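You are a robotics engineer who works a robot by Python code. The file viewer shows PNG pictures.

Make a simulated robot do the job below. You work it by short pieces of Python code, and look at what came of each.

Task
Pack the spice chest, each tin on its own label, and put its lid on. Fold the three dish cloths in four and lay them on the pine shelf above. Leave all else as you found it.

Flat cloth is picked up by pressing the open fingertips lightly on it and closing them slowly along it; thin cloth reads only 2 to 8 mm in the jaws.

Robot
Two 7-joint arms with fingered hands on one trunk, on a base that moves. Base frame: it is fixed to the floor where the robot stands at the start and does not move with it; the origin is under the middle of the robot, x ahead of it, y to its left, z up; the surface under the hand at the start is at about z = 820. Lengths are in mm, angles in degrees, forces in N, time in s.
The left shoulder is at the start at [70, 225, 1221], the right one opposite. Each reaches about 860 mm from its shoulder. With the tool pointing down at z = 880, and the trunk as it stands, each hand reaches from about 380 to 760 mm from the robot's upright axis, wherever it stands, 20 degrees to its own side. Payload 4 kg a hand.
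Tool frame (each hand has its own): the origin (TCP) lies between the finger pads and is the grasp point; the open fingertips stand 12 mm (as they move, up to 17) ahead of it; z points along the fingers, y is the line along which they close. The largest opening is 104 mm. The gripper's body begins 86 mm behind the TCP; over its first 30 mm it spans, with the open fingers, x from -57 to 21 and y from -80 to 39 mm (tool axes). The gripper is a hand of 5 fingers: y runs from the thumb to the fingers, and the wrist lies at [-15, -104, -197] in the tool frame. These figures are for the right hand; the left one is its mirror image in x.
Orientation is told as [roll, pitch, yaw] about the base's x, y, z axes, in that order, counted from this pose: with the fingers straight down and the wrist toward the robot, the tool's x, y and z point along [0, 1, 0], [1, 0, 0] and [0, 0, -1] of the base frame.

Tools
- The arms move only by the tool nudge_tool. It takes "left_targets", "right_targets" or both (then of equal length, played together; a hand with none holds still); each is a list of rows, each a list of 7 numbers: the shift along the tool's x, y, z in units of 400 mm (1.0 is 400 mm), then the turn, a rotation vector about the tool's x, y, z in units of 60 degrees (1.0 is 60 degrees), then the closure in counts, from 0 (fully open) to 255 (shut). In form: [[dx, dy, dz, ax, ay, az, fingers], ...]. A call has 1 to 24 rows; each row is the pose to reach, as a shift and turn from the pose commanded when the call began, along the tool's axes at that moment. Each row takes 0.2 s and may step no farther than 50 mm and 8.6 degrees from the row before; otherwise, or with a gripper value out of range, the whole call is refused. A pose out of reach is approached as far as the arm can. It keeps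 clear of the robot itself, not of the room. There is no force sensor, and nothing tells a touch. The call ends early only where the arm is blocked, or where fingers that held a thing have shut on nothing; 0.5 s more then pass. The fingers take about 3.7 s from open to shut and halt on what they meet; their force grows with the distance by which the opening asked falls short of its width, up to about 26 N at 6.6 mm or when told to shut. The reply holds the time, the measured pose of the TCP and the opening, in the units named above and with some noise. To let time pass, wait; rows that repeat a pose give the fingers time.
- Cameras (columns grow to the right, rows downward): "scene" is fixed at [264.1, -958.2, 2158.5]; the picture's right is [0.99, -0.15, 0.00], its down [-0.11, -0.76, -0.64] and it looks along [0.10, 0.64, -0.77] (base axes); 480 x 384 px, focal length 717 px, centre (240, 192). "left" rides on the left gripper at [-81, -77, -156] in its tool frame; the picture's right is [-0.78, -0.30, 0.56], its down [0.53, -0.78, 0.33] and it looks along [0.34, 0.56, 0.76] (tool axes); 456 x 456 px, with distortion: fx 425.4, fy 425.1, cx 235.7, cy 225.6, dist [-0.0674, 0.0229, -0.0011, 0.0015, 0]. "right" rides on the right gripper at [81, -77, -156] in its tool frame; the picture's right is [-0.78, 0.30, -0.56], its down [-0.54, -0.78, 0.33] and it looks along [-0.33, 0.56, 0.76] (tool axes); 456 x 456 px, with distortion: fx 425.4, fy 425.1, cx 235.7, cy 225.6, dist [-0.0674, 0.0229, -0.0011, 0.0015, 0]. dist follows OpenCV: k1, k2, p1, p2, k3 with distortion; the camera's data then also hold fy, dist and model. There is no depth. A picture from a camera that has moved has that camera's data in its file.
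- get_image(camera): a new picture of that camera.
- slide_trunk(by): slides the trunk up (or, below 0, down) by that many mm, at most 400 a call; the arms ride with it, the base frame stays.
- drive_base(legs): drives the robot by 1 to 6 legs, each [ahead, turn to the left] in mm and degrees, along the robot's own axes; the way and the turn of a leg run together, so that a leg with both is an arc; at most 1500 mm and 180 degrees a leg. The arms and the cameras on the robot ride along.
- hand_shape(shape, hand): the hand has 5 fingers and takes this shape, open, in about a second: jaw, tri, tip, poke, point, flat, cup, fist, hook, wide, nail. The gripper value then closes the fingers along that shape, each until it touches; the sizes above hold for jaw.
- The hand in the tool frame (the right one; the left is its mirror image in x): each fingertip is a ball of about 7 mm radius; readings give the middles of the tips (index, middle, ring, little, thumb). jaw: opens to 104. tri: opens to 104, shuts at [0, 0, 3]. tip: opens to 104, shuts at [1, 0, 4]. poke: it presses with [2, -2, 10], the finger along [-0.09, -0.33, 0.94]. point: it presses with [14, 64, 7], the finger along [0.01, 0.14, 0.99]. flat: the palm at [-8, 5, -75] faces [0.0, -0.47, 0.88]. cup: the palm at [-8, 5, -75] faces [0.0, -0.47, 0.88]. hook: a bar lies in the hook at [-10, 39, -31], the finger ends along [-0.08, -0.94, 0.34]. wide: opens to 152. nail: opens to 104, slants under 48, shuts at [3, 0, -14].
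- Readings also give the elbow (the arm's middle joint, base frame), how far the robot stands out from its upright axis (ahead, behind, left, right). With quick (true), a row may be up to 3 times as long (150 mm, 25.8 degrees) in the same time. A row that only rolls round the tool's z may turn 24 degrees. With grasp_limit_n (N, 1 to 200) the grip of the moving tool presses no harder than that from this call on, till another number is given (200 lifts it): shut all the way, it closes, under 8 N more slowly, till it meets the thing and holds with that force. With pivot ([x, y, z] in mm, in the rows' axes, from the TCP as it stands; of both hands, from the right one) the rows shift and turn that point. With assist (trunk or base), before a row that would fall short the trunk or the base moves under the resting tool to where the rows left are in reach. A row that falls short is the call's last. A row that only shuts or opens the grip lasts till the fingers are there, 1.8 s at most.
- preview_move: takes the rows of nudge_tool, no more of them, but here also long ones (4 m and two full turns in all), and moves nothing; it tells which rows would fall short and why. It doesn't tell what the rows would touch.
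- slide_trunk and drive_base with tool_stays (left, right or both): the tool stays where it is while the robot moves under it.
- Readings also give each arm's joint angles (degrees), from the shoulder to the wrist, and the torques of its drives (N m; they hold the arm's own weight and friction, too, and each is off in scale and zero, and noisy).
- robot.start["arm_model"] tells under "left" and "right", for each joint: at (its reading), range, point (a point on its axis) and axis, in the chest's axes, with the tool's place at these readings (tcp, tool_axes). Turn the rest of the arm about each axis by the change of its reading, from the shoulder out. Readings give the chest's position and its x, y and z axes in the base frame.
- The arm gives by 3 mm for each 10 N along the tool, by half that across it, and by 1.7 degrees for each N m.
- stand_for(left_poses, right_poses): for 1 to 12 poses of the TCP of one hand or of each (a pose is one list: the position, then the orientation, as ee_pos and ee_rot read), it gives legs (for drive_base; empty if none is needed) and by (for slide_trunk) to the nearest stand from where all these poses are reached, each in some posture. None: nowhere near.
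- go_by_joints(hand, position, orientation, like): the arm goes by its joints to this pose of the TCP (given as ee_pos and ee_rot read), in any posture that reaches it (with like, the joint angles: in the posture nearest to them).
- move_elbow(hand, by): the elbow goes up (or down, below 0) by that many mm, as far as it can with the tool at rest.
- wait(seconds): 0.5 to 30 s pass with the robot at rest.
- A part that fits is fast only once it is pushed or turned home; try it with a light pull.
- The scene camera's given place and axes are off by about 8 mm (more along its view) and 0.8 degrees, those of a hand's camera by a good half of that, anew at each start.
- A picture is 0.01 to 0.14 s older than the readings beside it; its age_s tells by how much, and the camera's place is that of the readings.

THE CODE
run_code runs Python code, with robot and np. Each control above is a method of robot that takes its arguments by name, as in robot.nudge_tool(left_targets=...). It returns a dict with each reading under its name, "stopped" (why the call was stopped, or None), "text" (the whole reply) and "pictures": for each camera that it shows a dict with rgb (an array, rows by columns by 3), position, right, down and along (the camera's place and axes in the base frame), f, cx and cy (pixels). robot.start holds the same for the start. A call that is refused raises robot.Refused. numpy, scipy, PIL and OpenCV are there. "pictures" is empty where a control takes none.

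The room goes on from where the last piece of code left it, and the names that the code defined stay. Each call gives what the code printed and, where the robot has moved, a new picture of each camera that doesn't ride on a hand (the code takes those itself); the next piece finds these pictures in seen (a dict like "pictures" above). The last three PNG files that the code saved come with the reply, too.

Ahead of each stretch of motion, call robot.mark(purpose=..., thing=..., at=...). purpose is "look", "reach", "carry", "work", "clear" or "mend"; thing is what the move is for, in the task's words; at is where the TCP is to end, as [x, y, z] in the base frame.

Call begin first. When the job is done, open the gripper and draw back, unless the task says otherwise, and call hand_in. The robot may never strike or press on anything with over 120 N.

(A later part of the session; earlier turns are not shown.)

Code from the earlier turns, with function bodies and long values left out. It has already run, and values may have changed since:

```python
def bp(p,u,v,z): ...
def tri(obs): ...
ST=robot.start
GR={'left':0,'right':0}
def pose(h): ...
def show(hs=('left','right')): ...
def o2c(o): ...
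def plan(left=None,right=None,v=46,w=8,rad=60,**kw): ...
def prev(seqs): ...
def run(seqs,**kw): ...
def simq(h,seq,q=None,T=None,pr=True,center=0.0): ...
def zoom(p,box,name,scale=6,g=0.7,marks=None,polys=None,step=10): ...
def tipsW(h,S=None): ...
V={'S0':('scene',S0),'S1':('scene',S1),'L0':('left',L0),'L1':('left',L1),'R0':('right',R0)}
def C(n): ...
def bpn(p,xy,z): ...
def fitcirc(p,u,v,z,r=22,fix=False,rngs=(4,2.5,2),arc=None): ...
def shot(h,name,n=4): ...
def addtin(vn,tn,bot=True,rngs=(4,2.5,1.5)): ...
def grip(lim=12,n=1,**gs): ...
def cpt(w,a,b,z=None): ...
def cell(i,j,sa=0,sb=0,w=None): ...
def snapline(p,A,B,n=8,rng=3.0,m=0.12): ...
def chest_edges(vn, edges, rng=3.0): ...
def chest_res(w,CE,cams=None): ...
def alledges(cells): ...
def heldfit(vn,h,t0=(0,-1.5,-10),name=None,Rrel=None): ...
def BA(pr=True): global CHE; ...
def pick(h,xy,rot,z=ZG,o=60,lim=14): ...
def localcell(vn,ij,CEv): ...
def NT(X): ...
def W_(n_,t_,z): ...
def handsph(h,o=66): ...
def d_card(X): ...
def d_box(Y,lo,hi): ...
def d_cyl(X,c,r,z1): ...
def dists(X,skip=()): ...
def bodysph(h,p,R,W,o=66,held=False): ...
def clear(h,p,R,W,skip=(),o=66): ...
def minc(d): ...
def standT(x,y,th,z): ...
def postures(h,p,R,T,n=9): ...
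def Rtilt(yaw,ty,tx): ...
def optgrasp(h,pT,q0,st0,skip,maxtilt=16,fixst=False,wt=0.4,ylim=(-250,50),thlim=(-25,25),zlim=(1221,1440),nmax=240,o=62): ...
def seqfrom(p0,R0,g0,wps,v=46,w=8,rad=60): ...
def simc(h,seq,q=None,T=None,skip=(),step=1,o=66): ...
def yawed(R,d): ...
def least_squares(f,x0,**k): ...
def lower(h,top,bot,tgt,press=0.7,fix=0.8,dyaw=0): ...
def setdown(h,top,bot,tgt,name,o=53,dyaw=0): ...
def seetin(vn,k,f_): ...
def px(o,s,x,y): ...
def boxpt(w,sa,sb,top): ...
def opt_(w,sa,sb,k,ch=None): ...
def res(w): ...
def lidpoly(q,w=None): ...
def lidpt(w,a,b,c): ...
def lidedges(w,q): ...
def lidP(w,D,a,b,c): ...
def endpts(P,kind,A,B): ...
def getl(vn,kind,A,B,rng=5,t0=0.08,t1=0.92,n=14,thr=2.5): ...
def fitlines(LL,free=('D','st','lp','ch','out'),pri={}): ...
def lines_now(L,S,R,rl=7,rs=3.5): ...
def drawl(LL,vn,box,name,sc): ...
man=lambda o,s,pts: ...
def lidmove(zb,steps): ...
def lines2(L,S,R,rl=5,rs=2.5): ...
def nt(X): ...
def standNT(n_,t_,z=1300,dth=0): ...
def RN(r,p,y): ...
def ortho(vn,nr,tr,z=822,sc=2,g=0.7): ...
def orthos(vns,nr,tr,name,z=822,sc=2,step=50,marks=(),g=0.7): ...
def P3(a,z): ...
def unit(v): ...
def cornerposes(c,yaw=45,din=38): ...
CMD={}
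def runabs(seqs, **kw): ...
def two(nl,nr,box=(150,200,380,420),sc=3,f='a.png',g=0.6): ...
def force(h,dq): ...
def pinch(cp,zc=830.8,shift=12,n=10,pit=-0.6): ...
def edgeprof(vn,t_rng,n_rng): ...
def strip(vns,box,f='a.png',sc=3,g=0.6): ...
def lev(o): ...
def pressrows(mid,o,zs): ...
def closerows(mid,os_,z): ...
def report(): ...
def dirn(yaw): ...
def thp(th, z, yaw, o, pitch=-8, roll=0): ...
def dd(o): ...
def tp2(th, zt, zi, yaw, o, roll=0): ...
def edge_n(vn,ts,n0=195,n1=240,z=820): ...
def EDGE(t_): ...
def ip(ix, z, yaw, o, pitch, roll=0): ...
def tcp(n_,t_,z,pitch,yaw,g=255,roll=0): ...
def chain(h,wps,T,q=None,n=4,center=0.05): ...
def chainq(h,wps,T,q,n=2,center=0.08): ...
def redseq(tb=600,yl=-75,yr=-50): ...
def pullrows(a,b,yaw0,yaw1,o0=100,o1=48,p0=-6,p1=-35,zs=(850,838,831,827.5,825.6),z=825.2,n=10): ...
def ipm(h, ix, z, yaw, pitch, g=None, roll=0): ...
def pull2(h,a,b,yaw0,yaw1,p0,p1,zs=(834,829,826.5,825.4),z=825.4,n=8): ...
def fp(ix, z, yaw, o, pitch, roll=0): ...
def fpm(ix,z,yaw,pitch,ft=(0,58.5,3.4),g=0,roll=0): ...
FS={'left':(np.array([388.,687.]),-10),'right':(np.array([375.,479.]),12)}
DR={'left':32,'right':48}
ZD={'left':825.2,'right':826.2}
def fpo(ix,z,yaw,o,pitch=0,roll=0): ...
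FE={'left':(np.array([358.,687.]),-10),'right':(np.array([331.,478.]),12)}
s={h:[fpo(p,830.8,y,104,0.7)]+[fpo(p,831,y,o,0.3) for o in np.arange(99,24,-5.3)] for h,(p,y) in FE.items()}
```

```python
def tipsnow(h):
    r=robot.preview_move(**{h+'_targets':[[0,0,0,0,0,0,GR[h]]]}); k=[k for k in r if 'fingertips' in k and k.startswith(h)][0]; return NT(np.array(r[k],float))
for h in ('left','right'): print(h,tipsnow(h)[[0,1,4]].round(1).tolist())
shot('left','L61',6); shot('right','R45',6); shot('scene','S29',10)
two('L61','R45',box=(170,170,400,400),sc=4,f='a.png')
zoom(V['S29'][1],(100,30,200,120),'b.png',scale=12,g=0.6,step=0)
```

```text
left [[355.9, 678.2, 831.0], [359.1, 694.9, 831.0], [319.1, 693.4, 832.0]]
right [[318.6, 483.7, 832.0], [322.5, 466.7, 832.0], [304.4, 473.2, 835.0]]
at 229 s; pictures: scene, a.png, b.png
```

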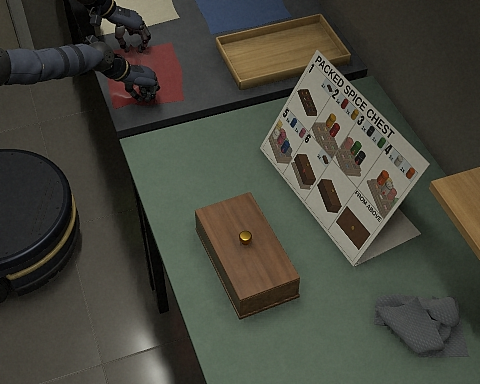

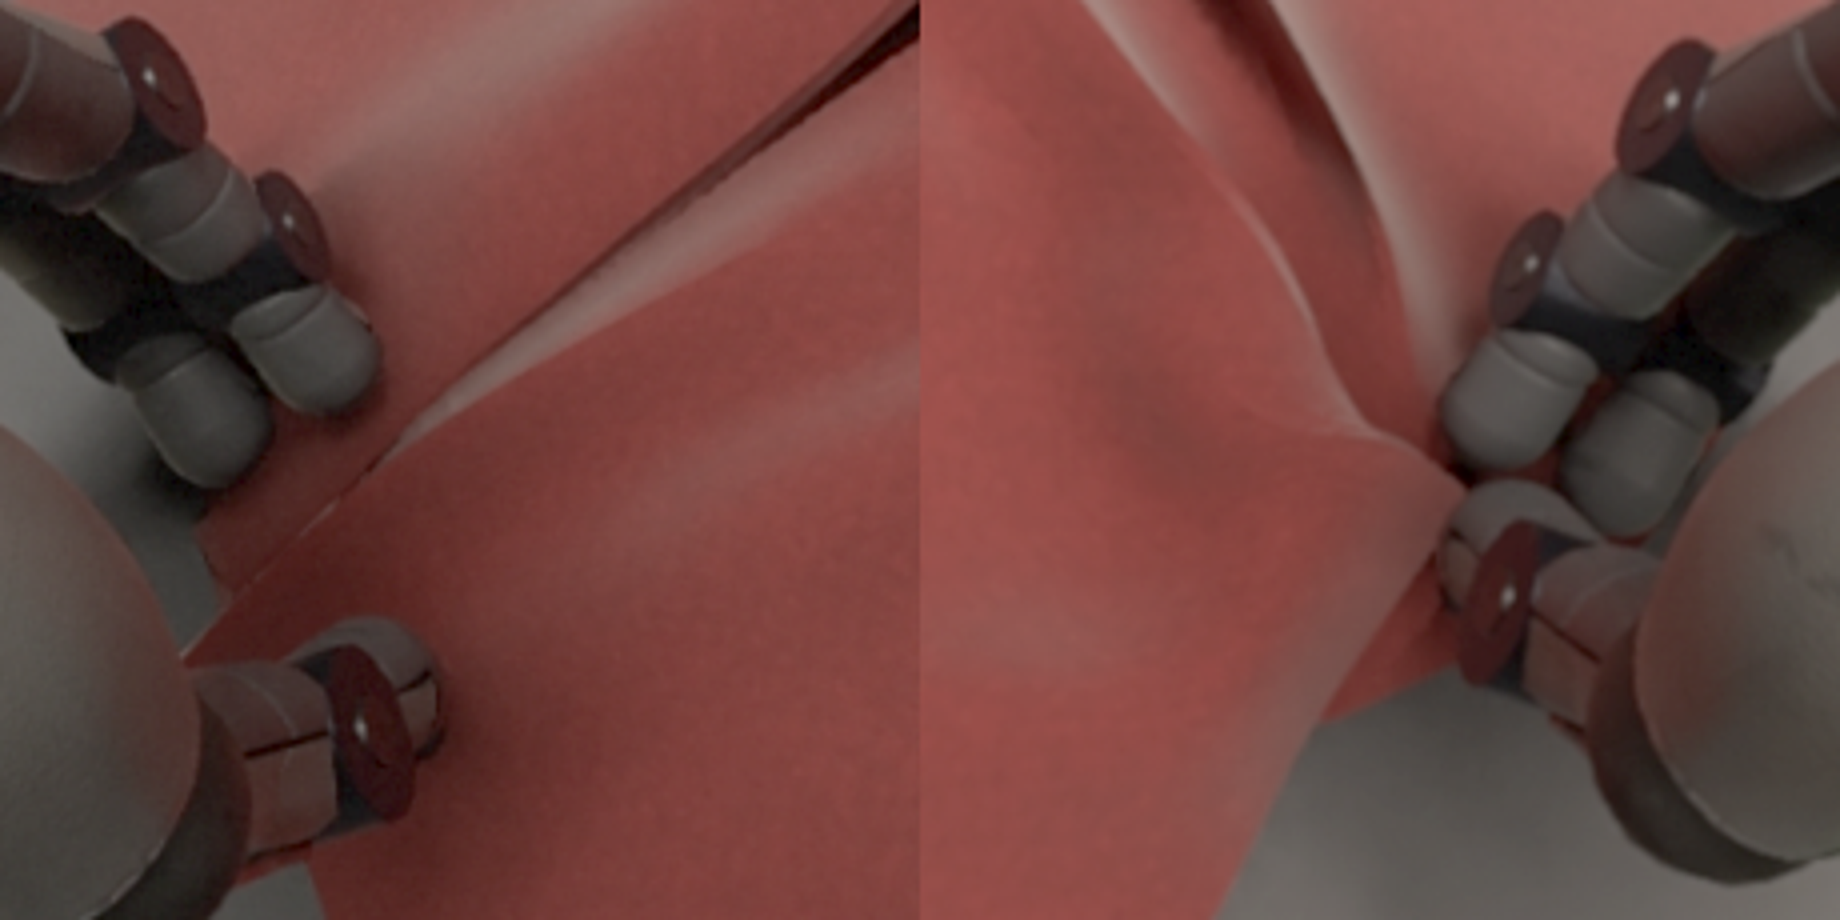

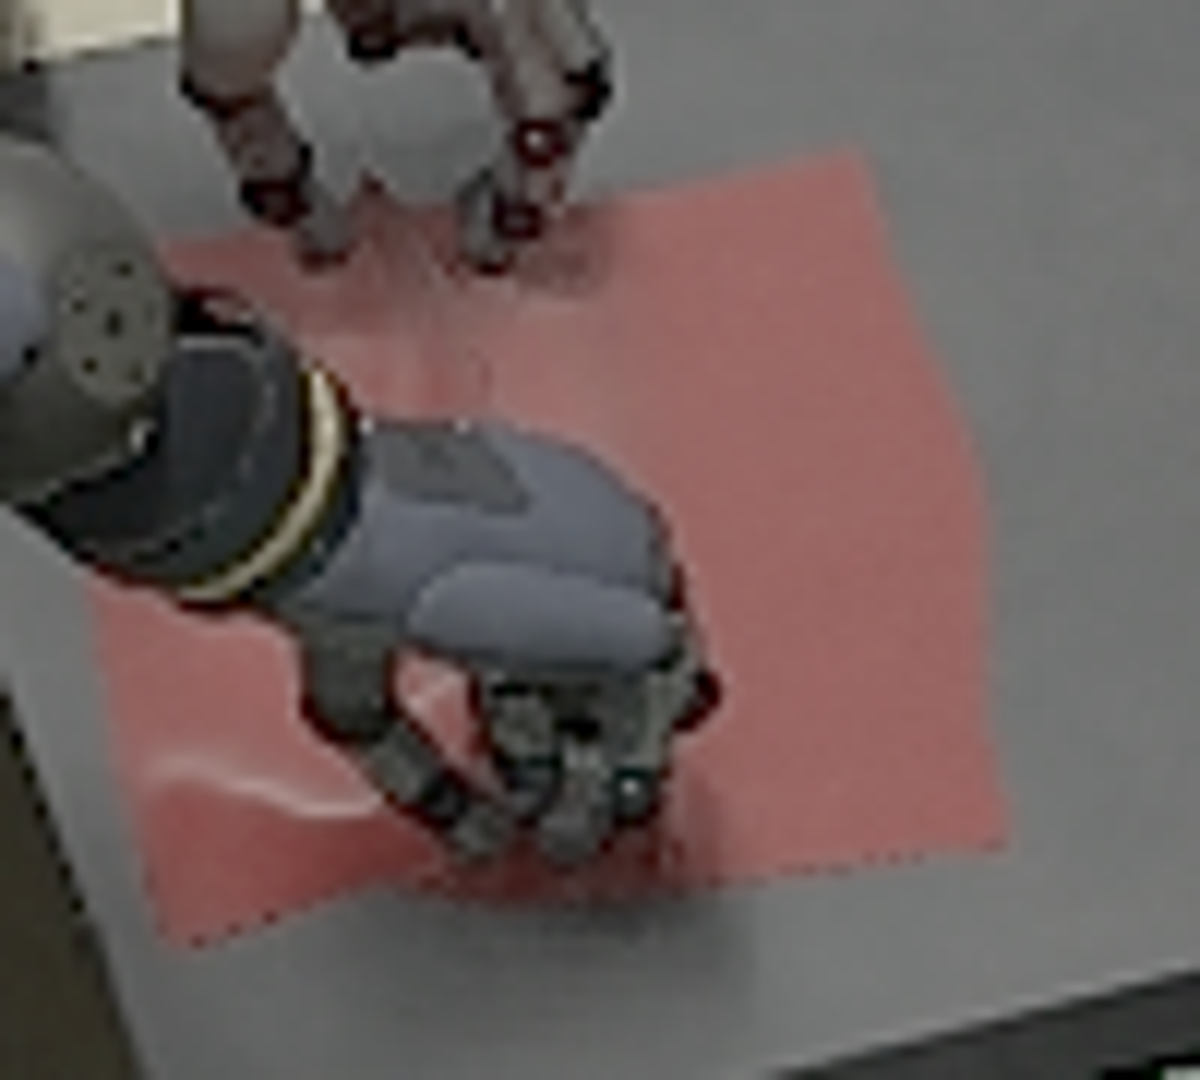

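```python
CMD.clear()
FS={'left':(np.array([281.,700.]),-8),'right':(np.array([257.,497.]),10)}
wp={}
for h,(p,y) in FS.items():
    p0,R0=pose(h); wp[h]=[(p0+[0,0,3],R0,o2c(42),3),(p0+[0,0,32],R0,o2c(60),12),fpm(p,866,y,-2,g=0)]
s=plan(**wp,v=30,w=7); print(prev(s),len(s['left']))
robot.mark(purpose='mend',thing='red dish cloth',at=[round(float(x)) for x in wp['right'][-1][0]])
r=run(s); show()
shot('left','L62',2); shot('right','R46',2); shot('scene','S30',4)
orthos(['L62','R46'],(180,460),(430,760),'a.png',z=821,sc=2.8,step=20,marks=[tuple(p) for p,y in FS.values()])
orthos(['S30'],(180,480),(430,760),'b.png',z=821,sc=2.8,step=20)
```

```text
every row is in reach 17
left [85.4, 737.5, 867.5] [-0.2, -2.1, 2.8] open 97.7 q [41, 39, -87, 121, 5, -93, 100] elb [-3.0, 1055.0, 1098.0]
right [103.5, 515.4, 867.2] [0.1, -2.3, 20.9] open 102.2 q [60, 41, -97, 106, 26, -43, 55] elb [-168.0, 225.0, 1167.0]
base [-343.5, 714.8, -14.3] chest [-346.7, 713.0, 1300.4] t 233.3
at 235 s; pictures: scene, a.png, b.png
```

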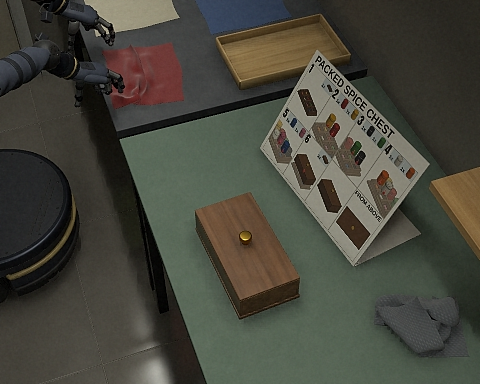

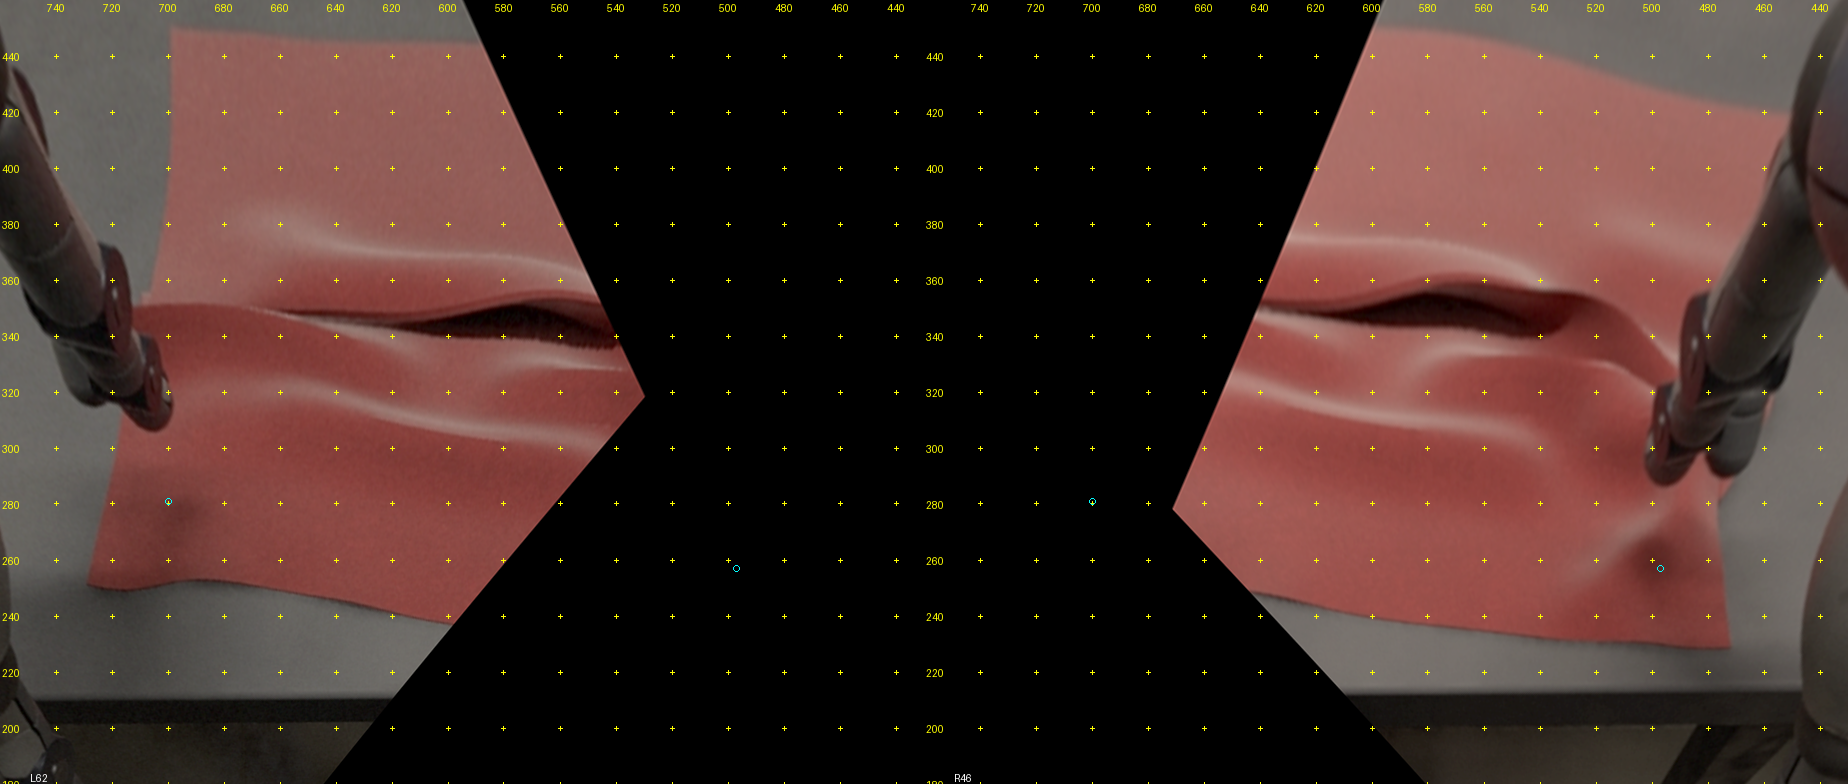

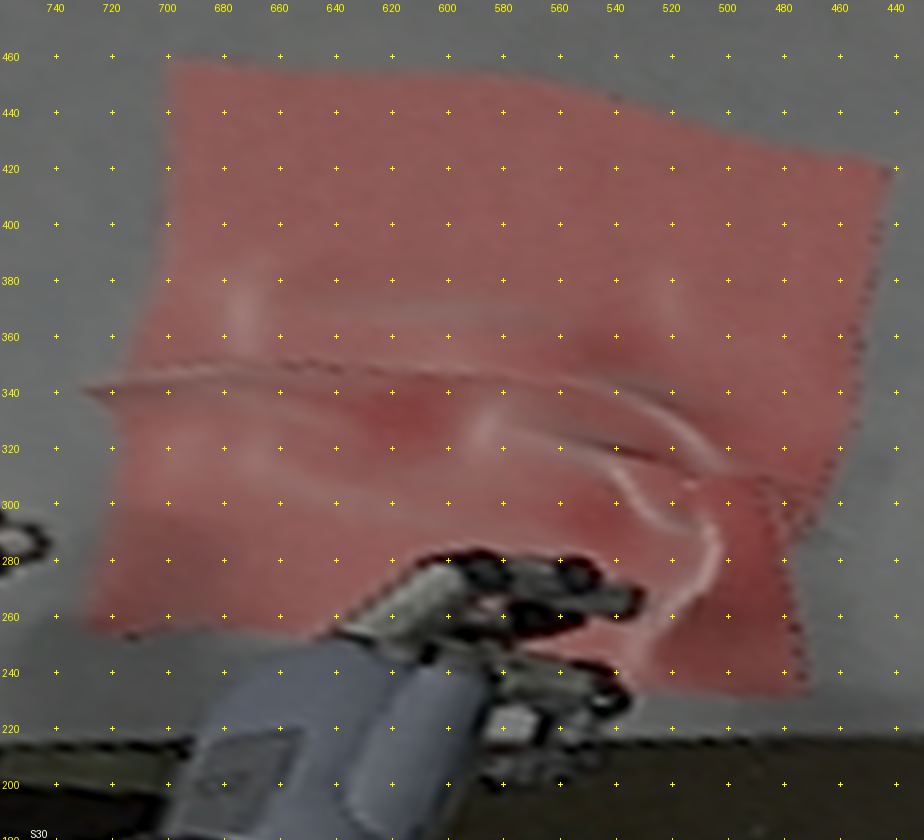

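```python
A_={'left':np.array([277.,704.]),'right':np.array([254.,495.])}; B_={'left':np.array([214.5,705.]),'right':np.array([217.,493.])}
Y_={'left':-8,'right':10}; ZD={'left':824.6,'right':825.8}
CMD.clear(); tq={h:np.array(ST[h+'_joint torques']) for h in A_}
st=np.array([0.5]+[1]*8+[0.6]); fr=np.cumsum(st)/st.sum()
s={h:[fpm(A_[h],z,Y_[h],-3) for z in (856,842,832,827.5,ZD[h])]+[fpm(A_[h]+(B_[h]-A_[h])*f,ZD[h],Y_[h],-3-5*f) for f in fr] for h in A_}
print(prev(s))
robot.mark(purpose='work',thing='red dish cloth',at=[round(float(x)) for x in s['right'][-1][0]])
r=runabs(s); report()
for h in s: print(h,NT(tipsW(h)[[0,1,4]]).round(1).tolist(),CMD[h][0].round(1))
shot('left','L63',2); shot('right','R47',2); shot('scene','S31',4)
two('L63','R47',box=(100,60,456,456),sc=2,f='a.png')
zoom(V['S31'][1],(60,10,220,130),'b.png',scale=8,g=0.6,step=0)
```

```text
every row is in reach
left [20.4, 730.2, 821.6] 97.2 [-8.9, 59.3, 2.7] [0.5, -58.9, 2.0] [ 6.1 -0.3  3.1]
right [67.9, 504.9, 822.9] 103.3 [9.4, 59.3, 3.0] [0.0, -60.1, 1.7] [10.1  2.4  0.5]
left [[214.6, 696.3, 827.4], [218.2, 713.1, 825.9], [100.0, 721.9, 811.2]] [ 19.8 729.9 819.8]
right [[218.0, 503.1, 828.6], [220.9, 484.6, 827.3], [103.4, 472.4, 812.3]] [ 65.8 504.2 821. ]
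at 242 s; pictures: scene, a.png, b.png
```

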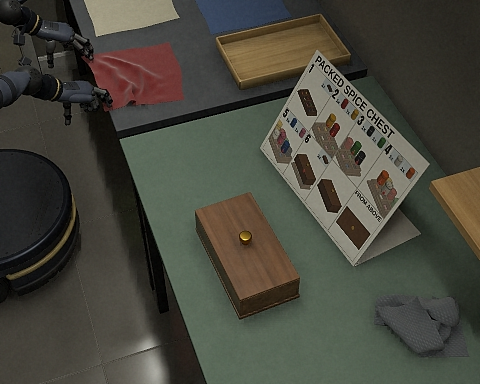

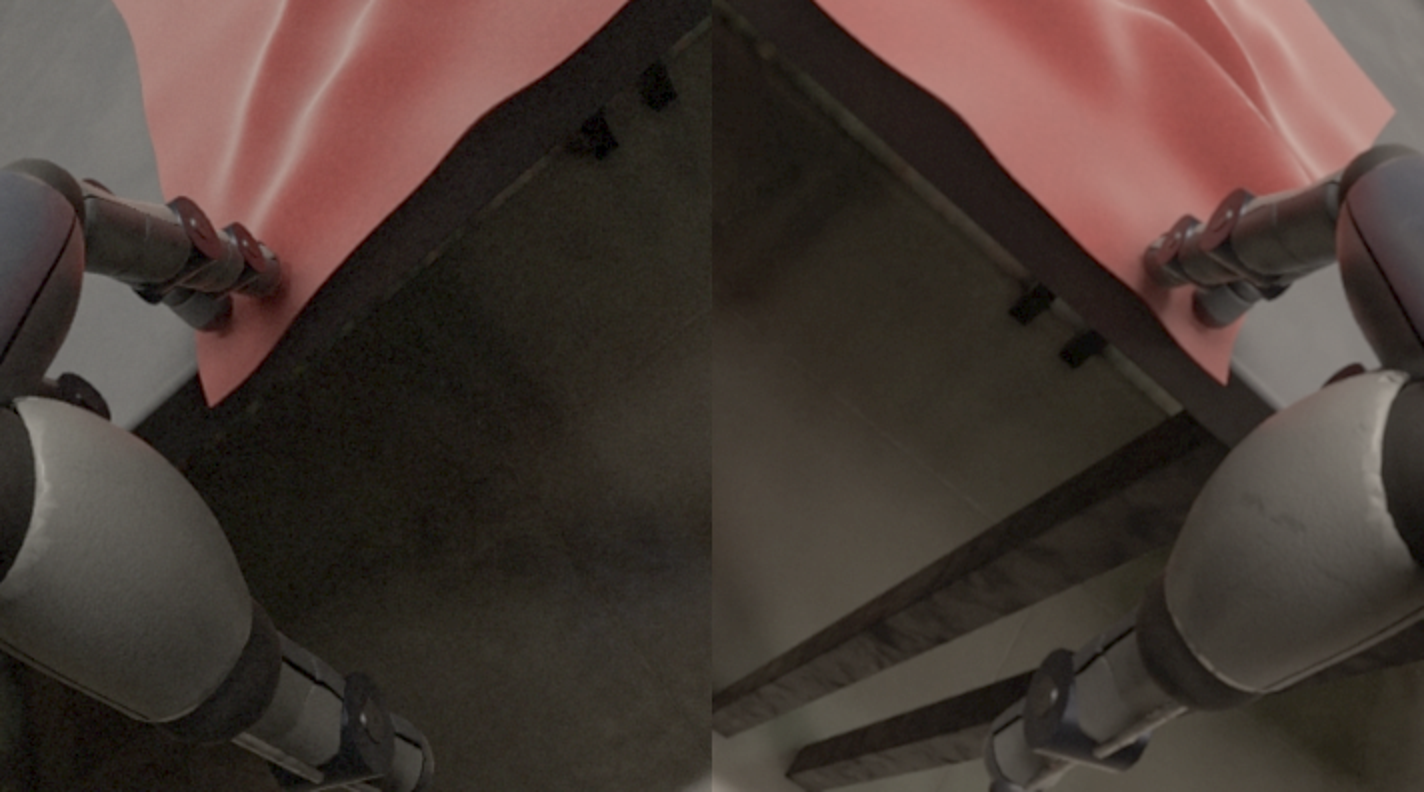

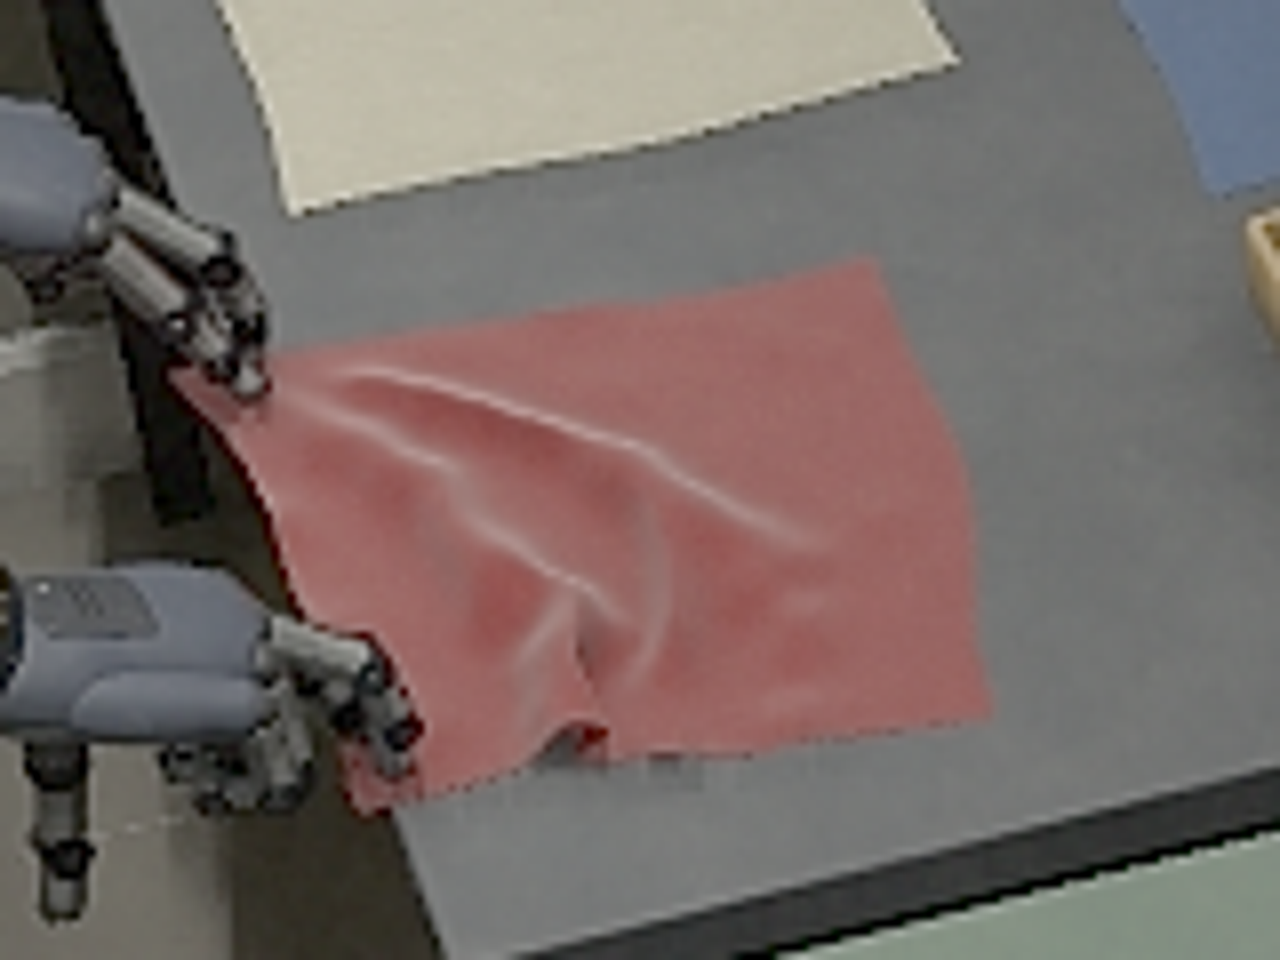

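```python
for nm,(u,v),(us,vs) in [('L63',(205,262),(80.8,56.4)),('R47',(267.5,251.5),(104.8,111.0))]:
    X,e=tri([(C(nm),u,v),(C('S31'),us,vs)]); print(nm,NT(X).round(1),np.round(e,1),[NT(bp(C(nm),u,v,z))[0].round(1).tolist() for z in (820,815,810)])
orthos(['L63','R47'],(160,280),(450,750),'a.png',z=820,sc=3,step=20)
zoom(V['S31'][1],(70,45,130,125),'b.png',scale=14,g=0.5,step=0)
```

```text
L63 [[192.8 725.5 820.4]] [1.3 1.3] [[194.7, 726.9, 820.0], [199.7, 729.6, 815.0], [204.7, 732.2, 810.0]]
R47 [[206.1 470.5 821.6]] [1.3 1.3] [[206.2, 469.5, 820.0], [211.7, 467.1, 815.0], [217.2, 464.6, 810.0]]
at 242 s; pictures: a.png, b.png
```

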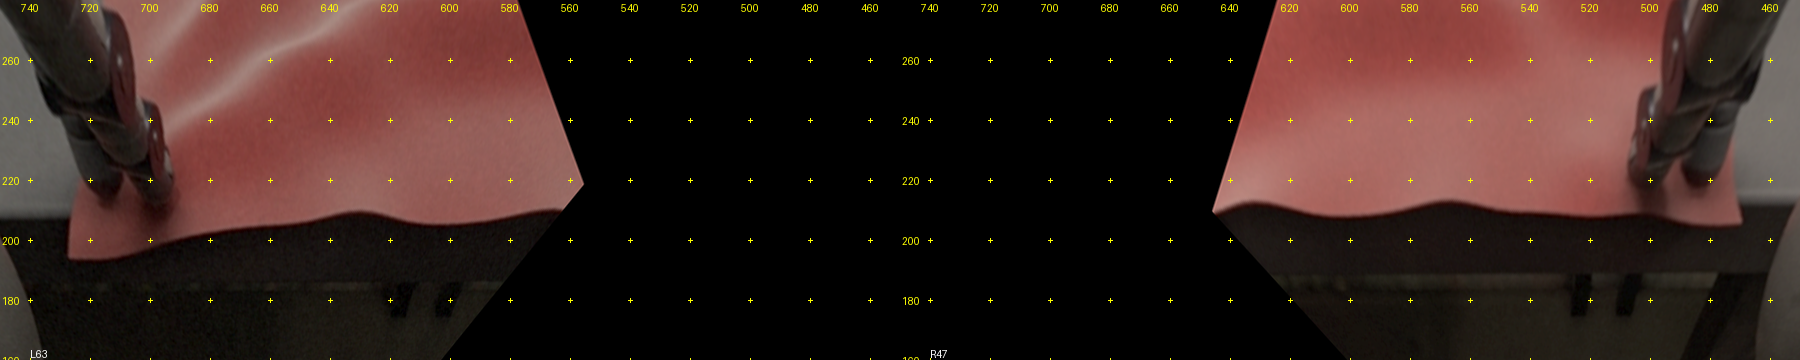

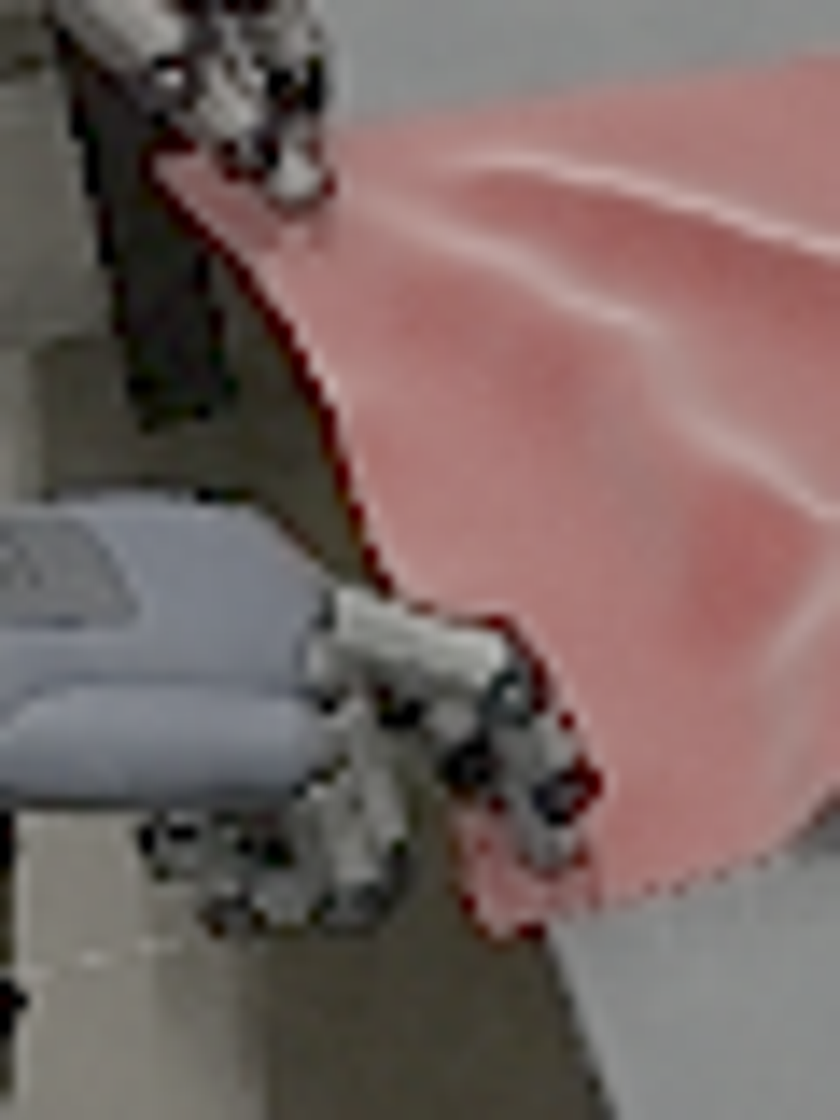

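```python
A_={'left':np.array([225.,706.]),'right':np.array([237.,492.])}; B_={'left':np.array([214.5,707.]),'right':np.array([216.5,491.])}
ZD={'left':825.6,'right':827.0}; E_={'left':np.array([214.5,705.]),'right':np.array([217.,493.])}
s={h:[fpm(E_[h]+[1,0],832,Y_[h],-8),fpm(A_[h],833,Y_[h],-8),fpm(A_[h],828.5,Y_[h],-8),fpm(A_[h],ZD[h],Y_[h],-8)]+[fpm(A_[h]+(B_[h]-A_[h])*f,ZD[h],Y_[h],-8) for f in (0.12,0.34,0.56,0.78,1)] for h in A_}
r=runabs(s); report()
for h in s: print(h,NT(tipsW(h)[[0,1,4]]).round(1).tolist(),CMD[h][0].round(1))
shot('left','L64',2); shot('right','R48',2); shot('scene','S32',4)
orthos(['L64','R48'],(160,280),(450,750),'a.png',z=820,sc=3,step=20)
two('L64','R48',box=(130,120,330,320),sc=4,f='b.png')
zoom(V['S32'][1],(70,45,130,125),'c.png',scale=12,g=0.5,step=10)
```

```text
left [19.4, 732.2, 821.6] 97.2 [-8.9, 59.3, 2.7] [0.5, -58.9, 2.0] [ 4.5 -0.3  1.1]
right [66.1, 502.3, 822.7] 103.9 [9.4, 59.3, 3.0] [0.0, -60.1, 1.7] [ 8.5  2.6 -0.5]
left [[214.0, 698.3, 827.1], [217.6, 715.2, 825.6], [99.3, 724.2, 811.5]] [ 19.4 731.8 820.8]
right [[215.8, 500.8, 828.2], [220.9, 482.8, 828.1], [101.1, 470.3, 812.3]] [ 65.7 502.2 822.2]
at 248 s; pictures: scene, a.png, b.png, c.png
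```

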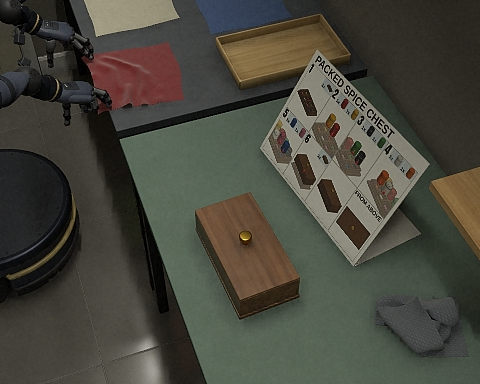

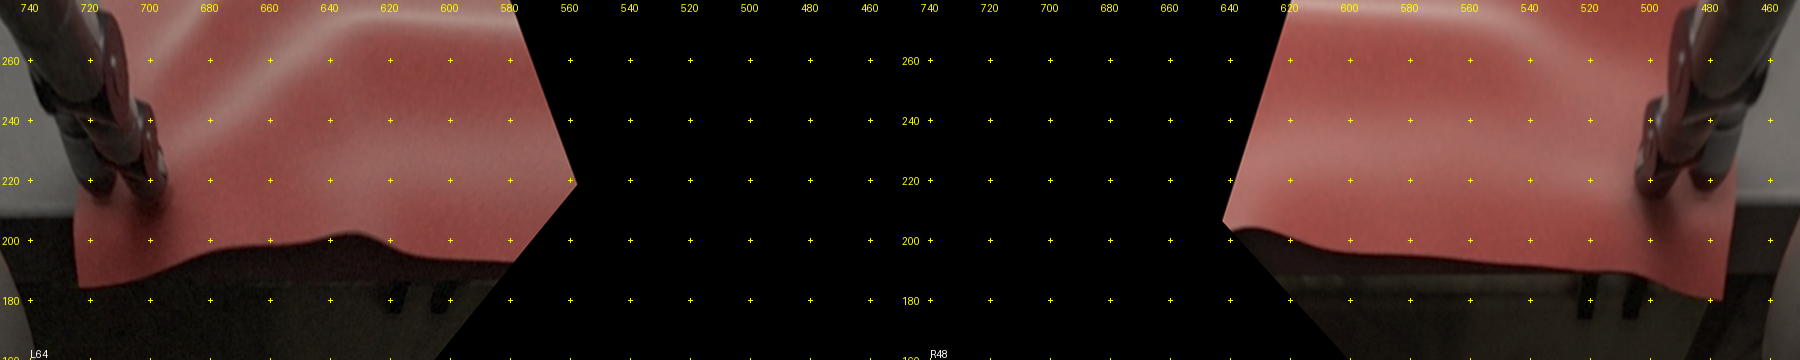

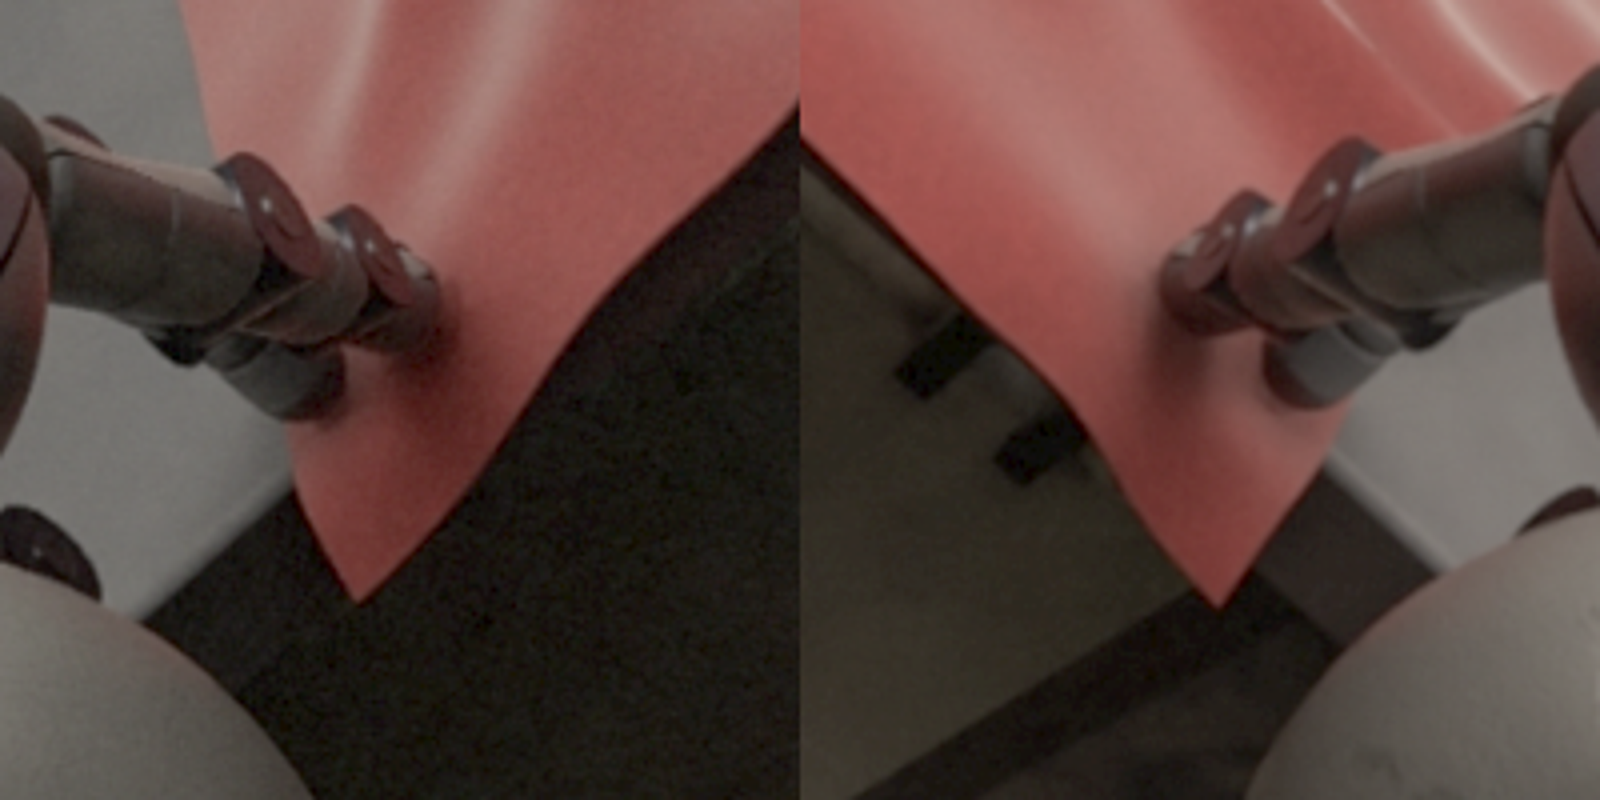

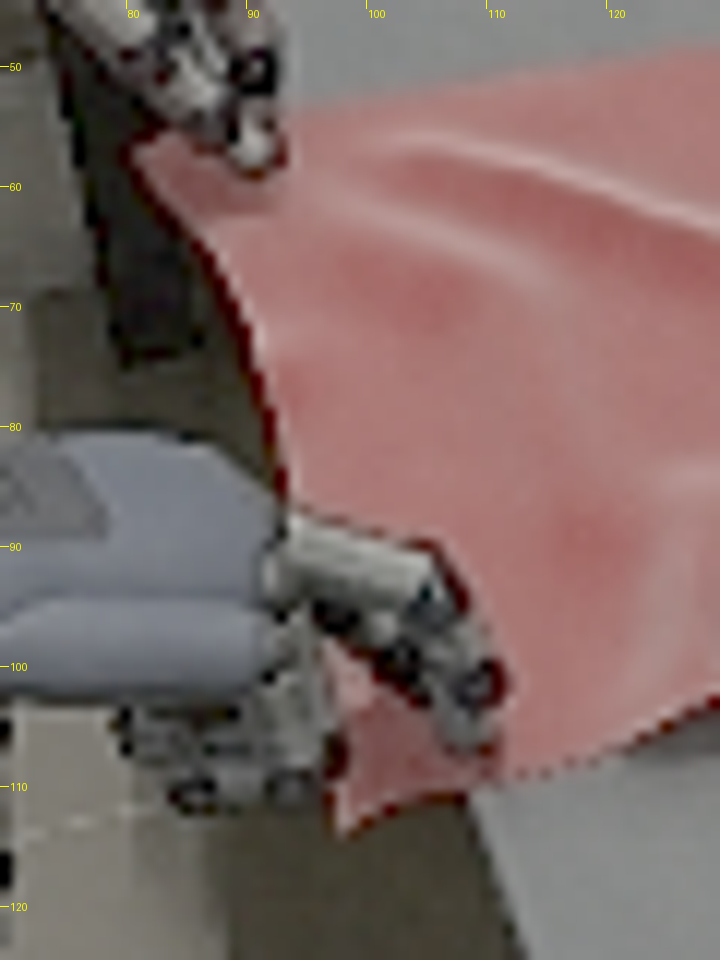

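```python
for nm,(u,v),(us,vs) in [('L64',(130+358/4-0.5,120+604/4-0.5),(80.3,57.3)),('R48',(137+(1219-800)/4-0.5,120+609/4-0.5),(97.7,114.3))]:
    X,e=tri([(C(nm),u,v),(C('S32'),us,vs)]); print(nm,NT(X).round(1),np.round(e,1),[NT(bp(C(nm),u,v,z))[0].round(1).tolist() for z in (820,815,810)])
```

```text
L64 [[190.1 727.1 814.2]] [0.6 0.6] [[184.1, 723.6, 820.0], [188.7, 726.1, 815.0], [193.3, 728.6, 810.0]]
R48 [[186.4 473.5 813.8]] [0.6 0.6] [[179.9, 476.0, 820.0], [184.5, 473.8, 815.0], [189.1, 471.7, 810.0]]
at 248 s; pictures: none, as the robot has not moved
```

```python
def scoop(t_,e,yaw,o0=104,p0=-8,f0=None,zf=831.,p1=-52,do=5.5):
    # fingers hover at the table edge e while the thumb swings under the overhang, then the thumb rises
    rows=[]; os_=list(np.arange(o0,22,-do))+[22]
    f0=e+5 if f0 is None else f0
    for o in os_:
        f=np.clip((o0-o)/(o0-30),0,1); rows.append(fpo((f0+(e+11.5-f0)*f,t_),zf,yaw,o,p0+(p1-p0)*f))
    for o,dn,dz in [(16.5,8,0),(11,4.5,0),(5.5,1.5,0.5),(0,-0.5,1.5)]: rows.append(fpo((e+dn,t_),zf+dz,yaw,o,p1))
    return rows
s={'left':scoop(705,210.3,-8,zf=830),'right':scoop(492,213.5,10,zf=831.5)}
print(prev(s),len(s['left']))
for h in s:
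    print(h,[NT(p+R@[0,-(104*(1-g/255)/2+7.5),2.5])[0,[0,2]].round().tolist() for p,R,g in s[h][8:]]); simq(h,s[h][::6]+s[h][-1:])
```

```text
every row is in reach 20
left [[158.0, 789.0], [165.0, 789.0], [172.0, 789.0], [179.0, 791.0], [185.0, 792.0], [191.0, 794.0], [196.0, 798.0], [199.0, 802.0], [199.0, 806.0], [198.0, 811.0], [199.0, 815.0], [200.0, 821.0]]
[ 20. 730. 825.] [ 0. -8.  3.] q [ 32.  33. -96. 119. -13. -99. 108.] elb [ -36. 1036. 1057.] wr [-111.  739. 1006.] 0.0
[ 42. 732. 813.] [ -0. -28.   3.] q [  30.   29. -103.  108.  -35. -103.  114.] elb [ -47. 1016. 1039.] wr [-142.  737.  940.] 0.0
[ 64. 733. 813.] [  0. -47.   3.] q [  28.   24. -108.   93.  -51. -109.  120.] elb [ -58.  991. 1024.] wr [-152.  737.  871.] 0.0
[ 67. 732. 825.] [  0. -52.   3.] q [  29.   23. -109.   91.  -54. -112.  120.] elb [ -58.  985. 1023.] wr [-154.  736.  864.] 0.0
[ 66. 732. 828.] [  0. -52.   3.] q [  29.   23. -109.   92.  -54. -112.  120.] elb [ -57.  986. 1024.] wr [-154.  736.  867.] 0.0
right [[161.0, 791.0], [168.0, 790.0], [175.0, 791.0], [182.0, 792.0], [188.0, 794.0], [195.0, 796.0], [199.0, 799.0], [202.0, 803.0], [202.0, 808.0], [202.0, 812.0], [202.0, 817.0], [203.0, 822.0]]
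[ 67. 503. 827.] [ 0. -8. 21.] q [ 47.  47. -93. 108.   6. -37.  63.] elb [-221.  216. 1134.] wr [ -50.  443. 1008.] 0.0
[ 88. 511. 815.] [  0. -28.  21.] q [ 21.  44. -70. 100. -37. -21.  83.] elb [-293.  246. 1069.] wr [-78. 431. 941.] 0.0
[109. 518. 815.] [ -0. -47.  21.] q [-10.   5.  -8.  86. -69.  28.  68.] elb [-379.  460.  973.] wr [-87. 427. 872.] 0.0
[110. 521. 827.] [ -0. -52.  21.] q [-11.   2.  -5.  84. -65.  34.  61.] elb [-377.  478.  972.] wr [-90. 428. 866.] 0.0
[110. 521. 830.] [ -0. -52.  21.] q [-11.   2.  -5.  85. -65.  33.  62.] elb [-379.  477.  972.] wr [-90. 428. 869.] 0.0
at 250 s; pictures: scene
```

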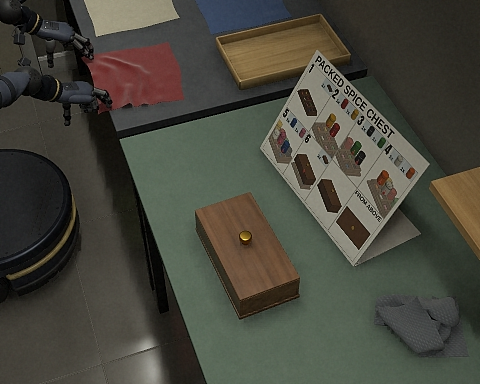

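```python
s={'left':scoop(705,210.3,-8,zf=830,p1=-49),'right':scoop(492,213.5,10,zf=831.5,p1=-50)}
robot.mark(purpose='reach',thing='red dish cloth',at=[round(float(x)) for x in s['right'][-1][0]])
r=runabs(s,grasp_limit_n=12); show()
for h in s: print(h,ST[h+'_fingertips'],NT(tipsW(h)[[0,1,4]]).round(1).tolist(),CMD[h][0].round(1))
shot('left','L65',2); shot('right','R49',2); shot('scene','S33',4)
two('L65','R49',box=(150,130,400,380),sc=3,f='a.png')
zoom(V['S33'][1],(70,45,130,125),'c.png',scale=12,g=0.5,step=10)
```

```text
left [66.1, 731.8, 829.0] [-0.2, -48.8, 3.1] open 0.0 q [16, 26, -90, 95, -66, -100, 112] elb [-113.0, 1017.0, 1006.0]
right [109.5, 520.7, 829.7] [0.0, -50.0, 21.0] open 0.0 q [-10, 9, -13, 87, -58, 25, 61] elb [-383.0, 440.0, 975.0]
base [-343.5, 714.8, -14.3] chest [-347.1, 713.1, 1299.8] t 254.8
left [[-8.9, 5.2, 4.6], [8.9, 4.1, 5.1], [24.5, -6.9, -56.4], [35.9, -8.2, -61.9], [-0.2, -7.1, 3.8]] [[208.1, 696.6, 829.9], [210.2, 714.2, 828.7], [200.7, 706.4, 821.2]] [ 66.2 731.5 828.6]
right [[9.4, 4.9, 5.0], [-8.9, 4.9, 4.0], [-24.4, -7.1, -54.7], [-36.6, -7.7, -61.9], [0.6, -7.9, 2.8]] [[210.7, 501.3, 830.2], [213.1, 483.2, 830.9], [202.5, 490.9, 821.8]] [109.9 520.7 830. ]
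at 256 s; pictures: scene, a.png, c.png
```

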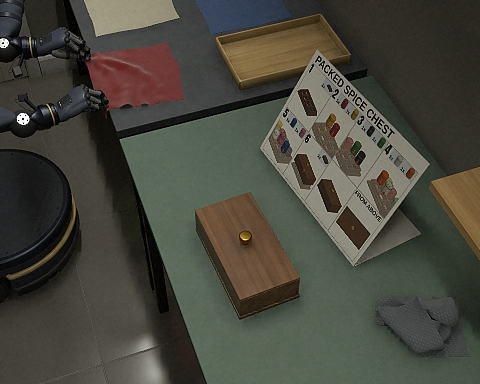

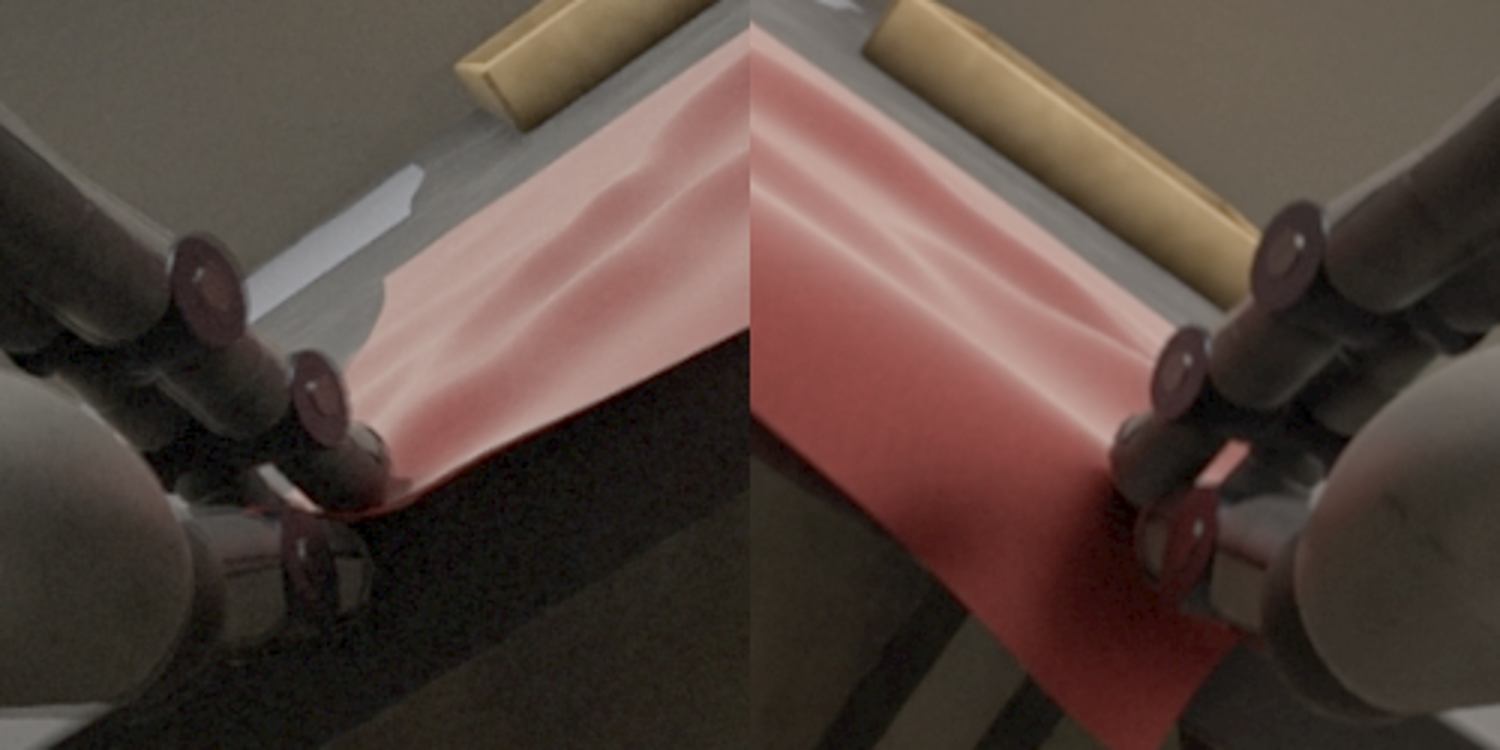

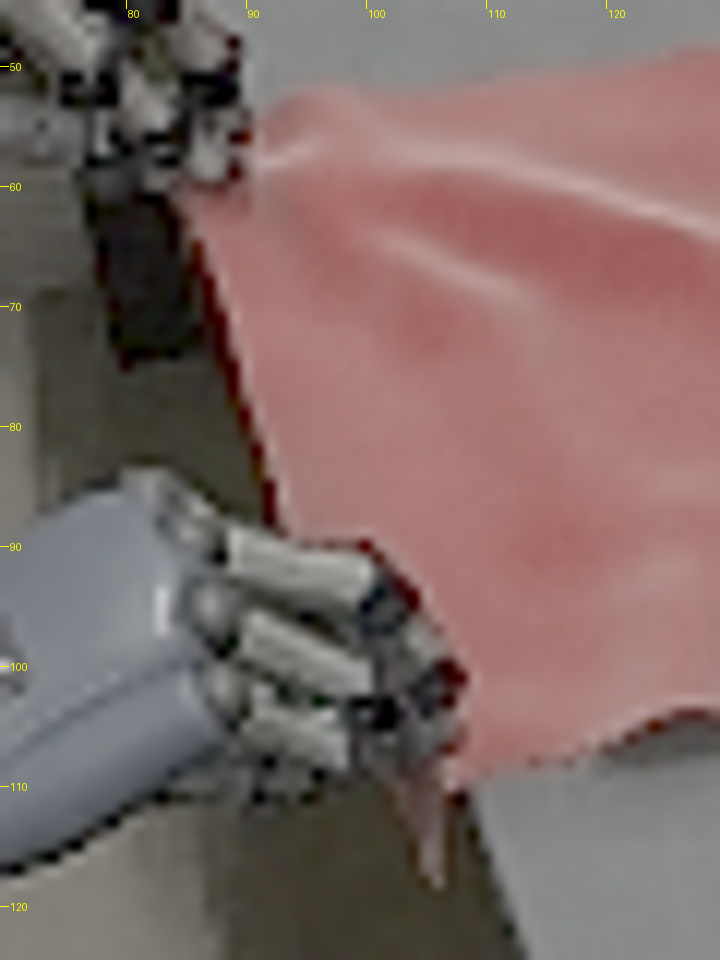

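```python
robot.mark(purpose='mend',thing='red dish cloth',at=[round(float(x)) for x in fpo((216,492),832,10,60,-50)[0]])
s={'right':[fpo((211+5*i/10,492),833,10,o,-50) for i,o in enumerate(np.linspace(6,60,11))]}
r=runabs(s); show(('right',))
shot('right','R50',2); shot('scene','S34',4)
zoom(V['R50'][1],(70,130,320,400),'a.png',scale=4,g=0.5,step=20)
zoom(V['S34'][1],(70,45,130,125),'c.png',scale=12,g=0.5,step=10)
```

```text
right [95.1, 514.5, 806.9] [0.1, -50.0, 21.0] open 59.4 q [-11, 8, -10, 83, -55, 30, 56] elb [-388.0, 450.0, 975.0]
base [-343.5, 714.8, -14.3] chest [-347.1, 713.0, 1299.8] t 258.3
at 258 s; pictures: scene, a.png, c.png
```

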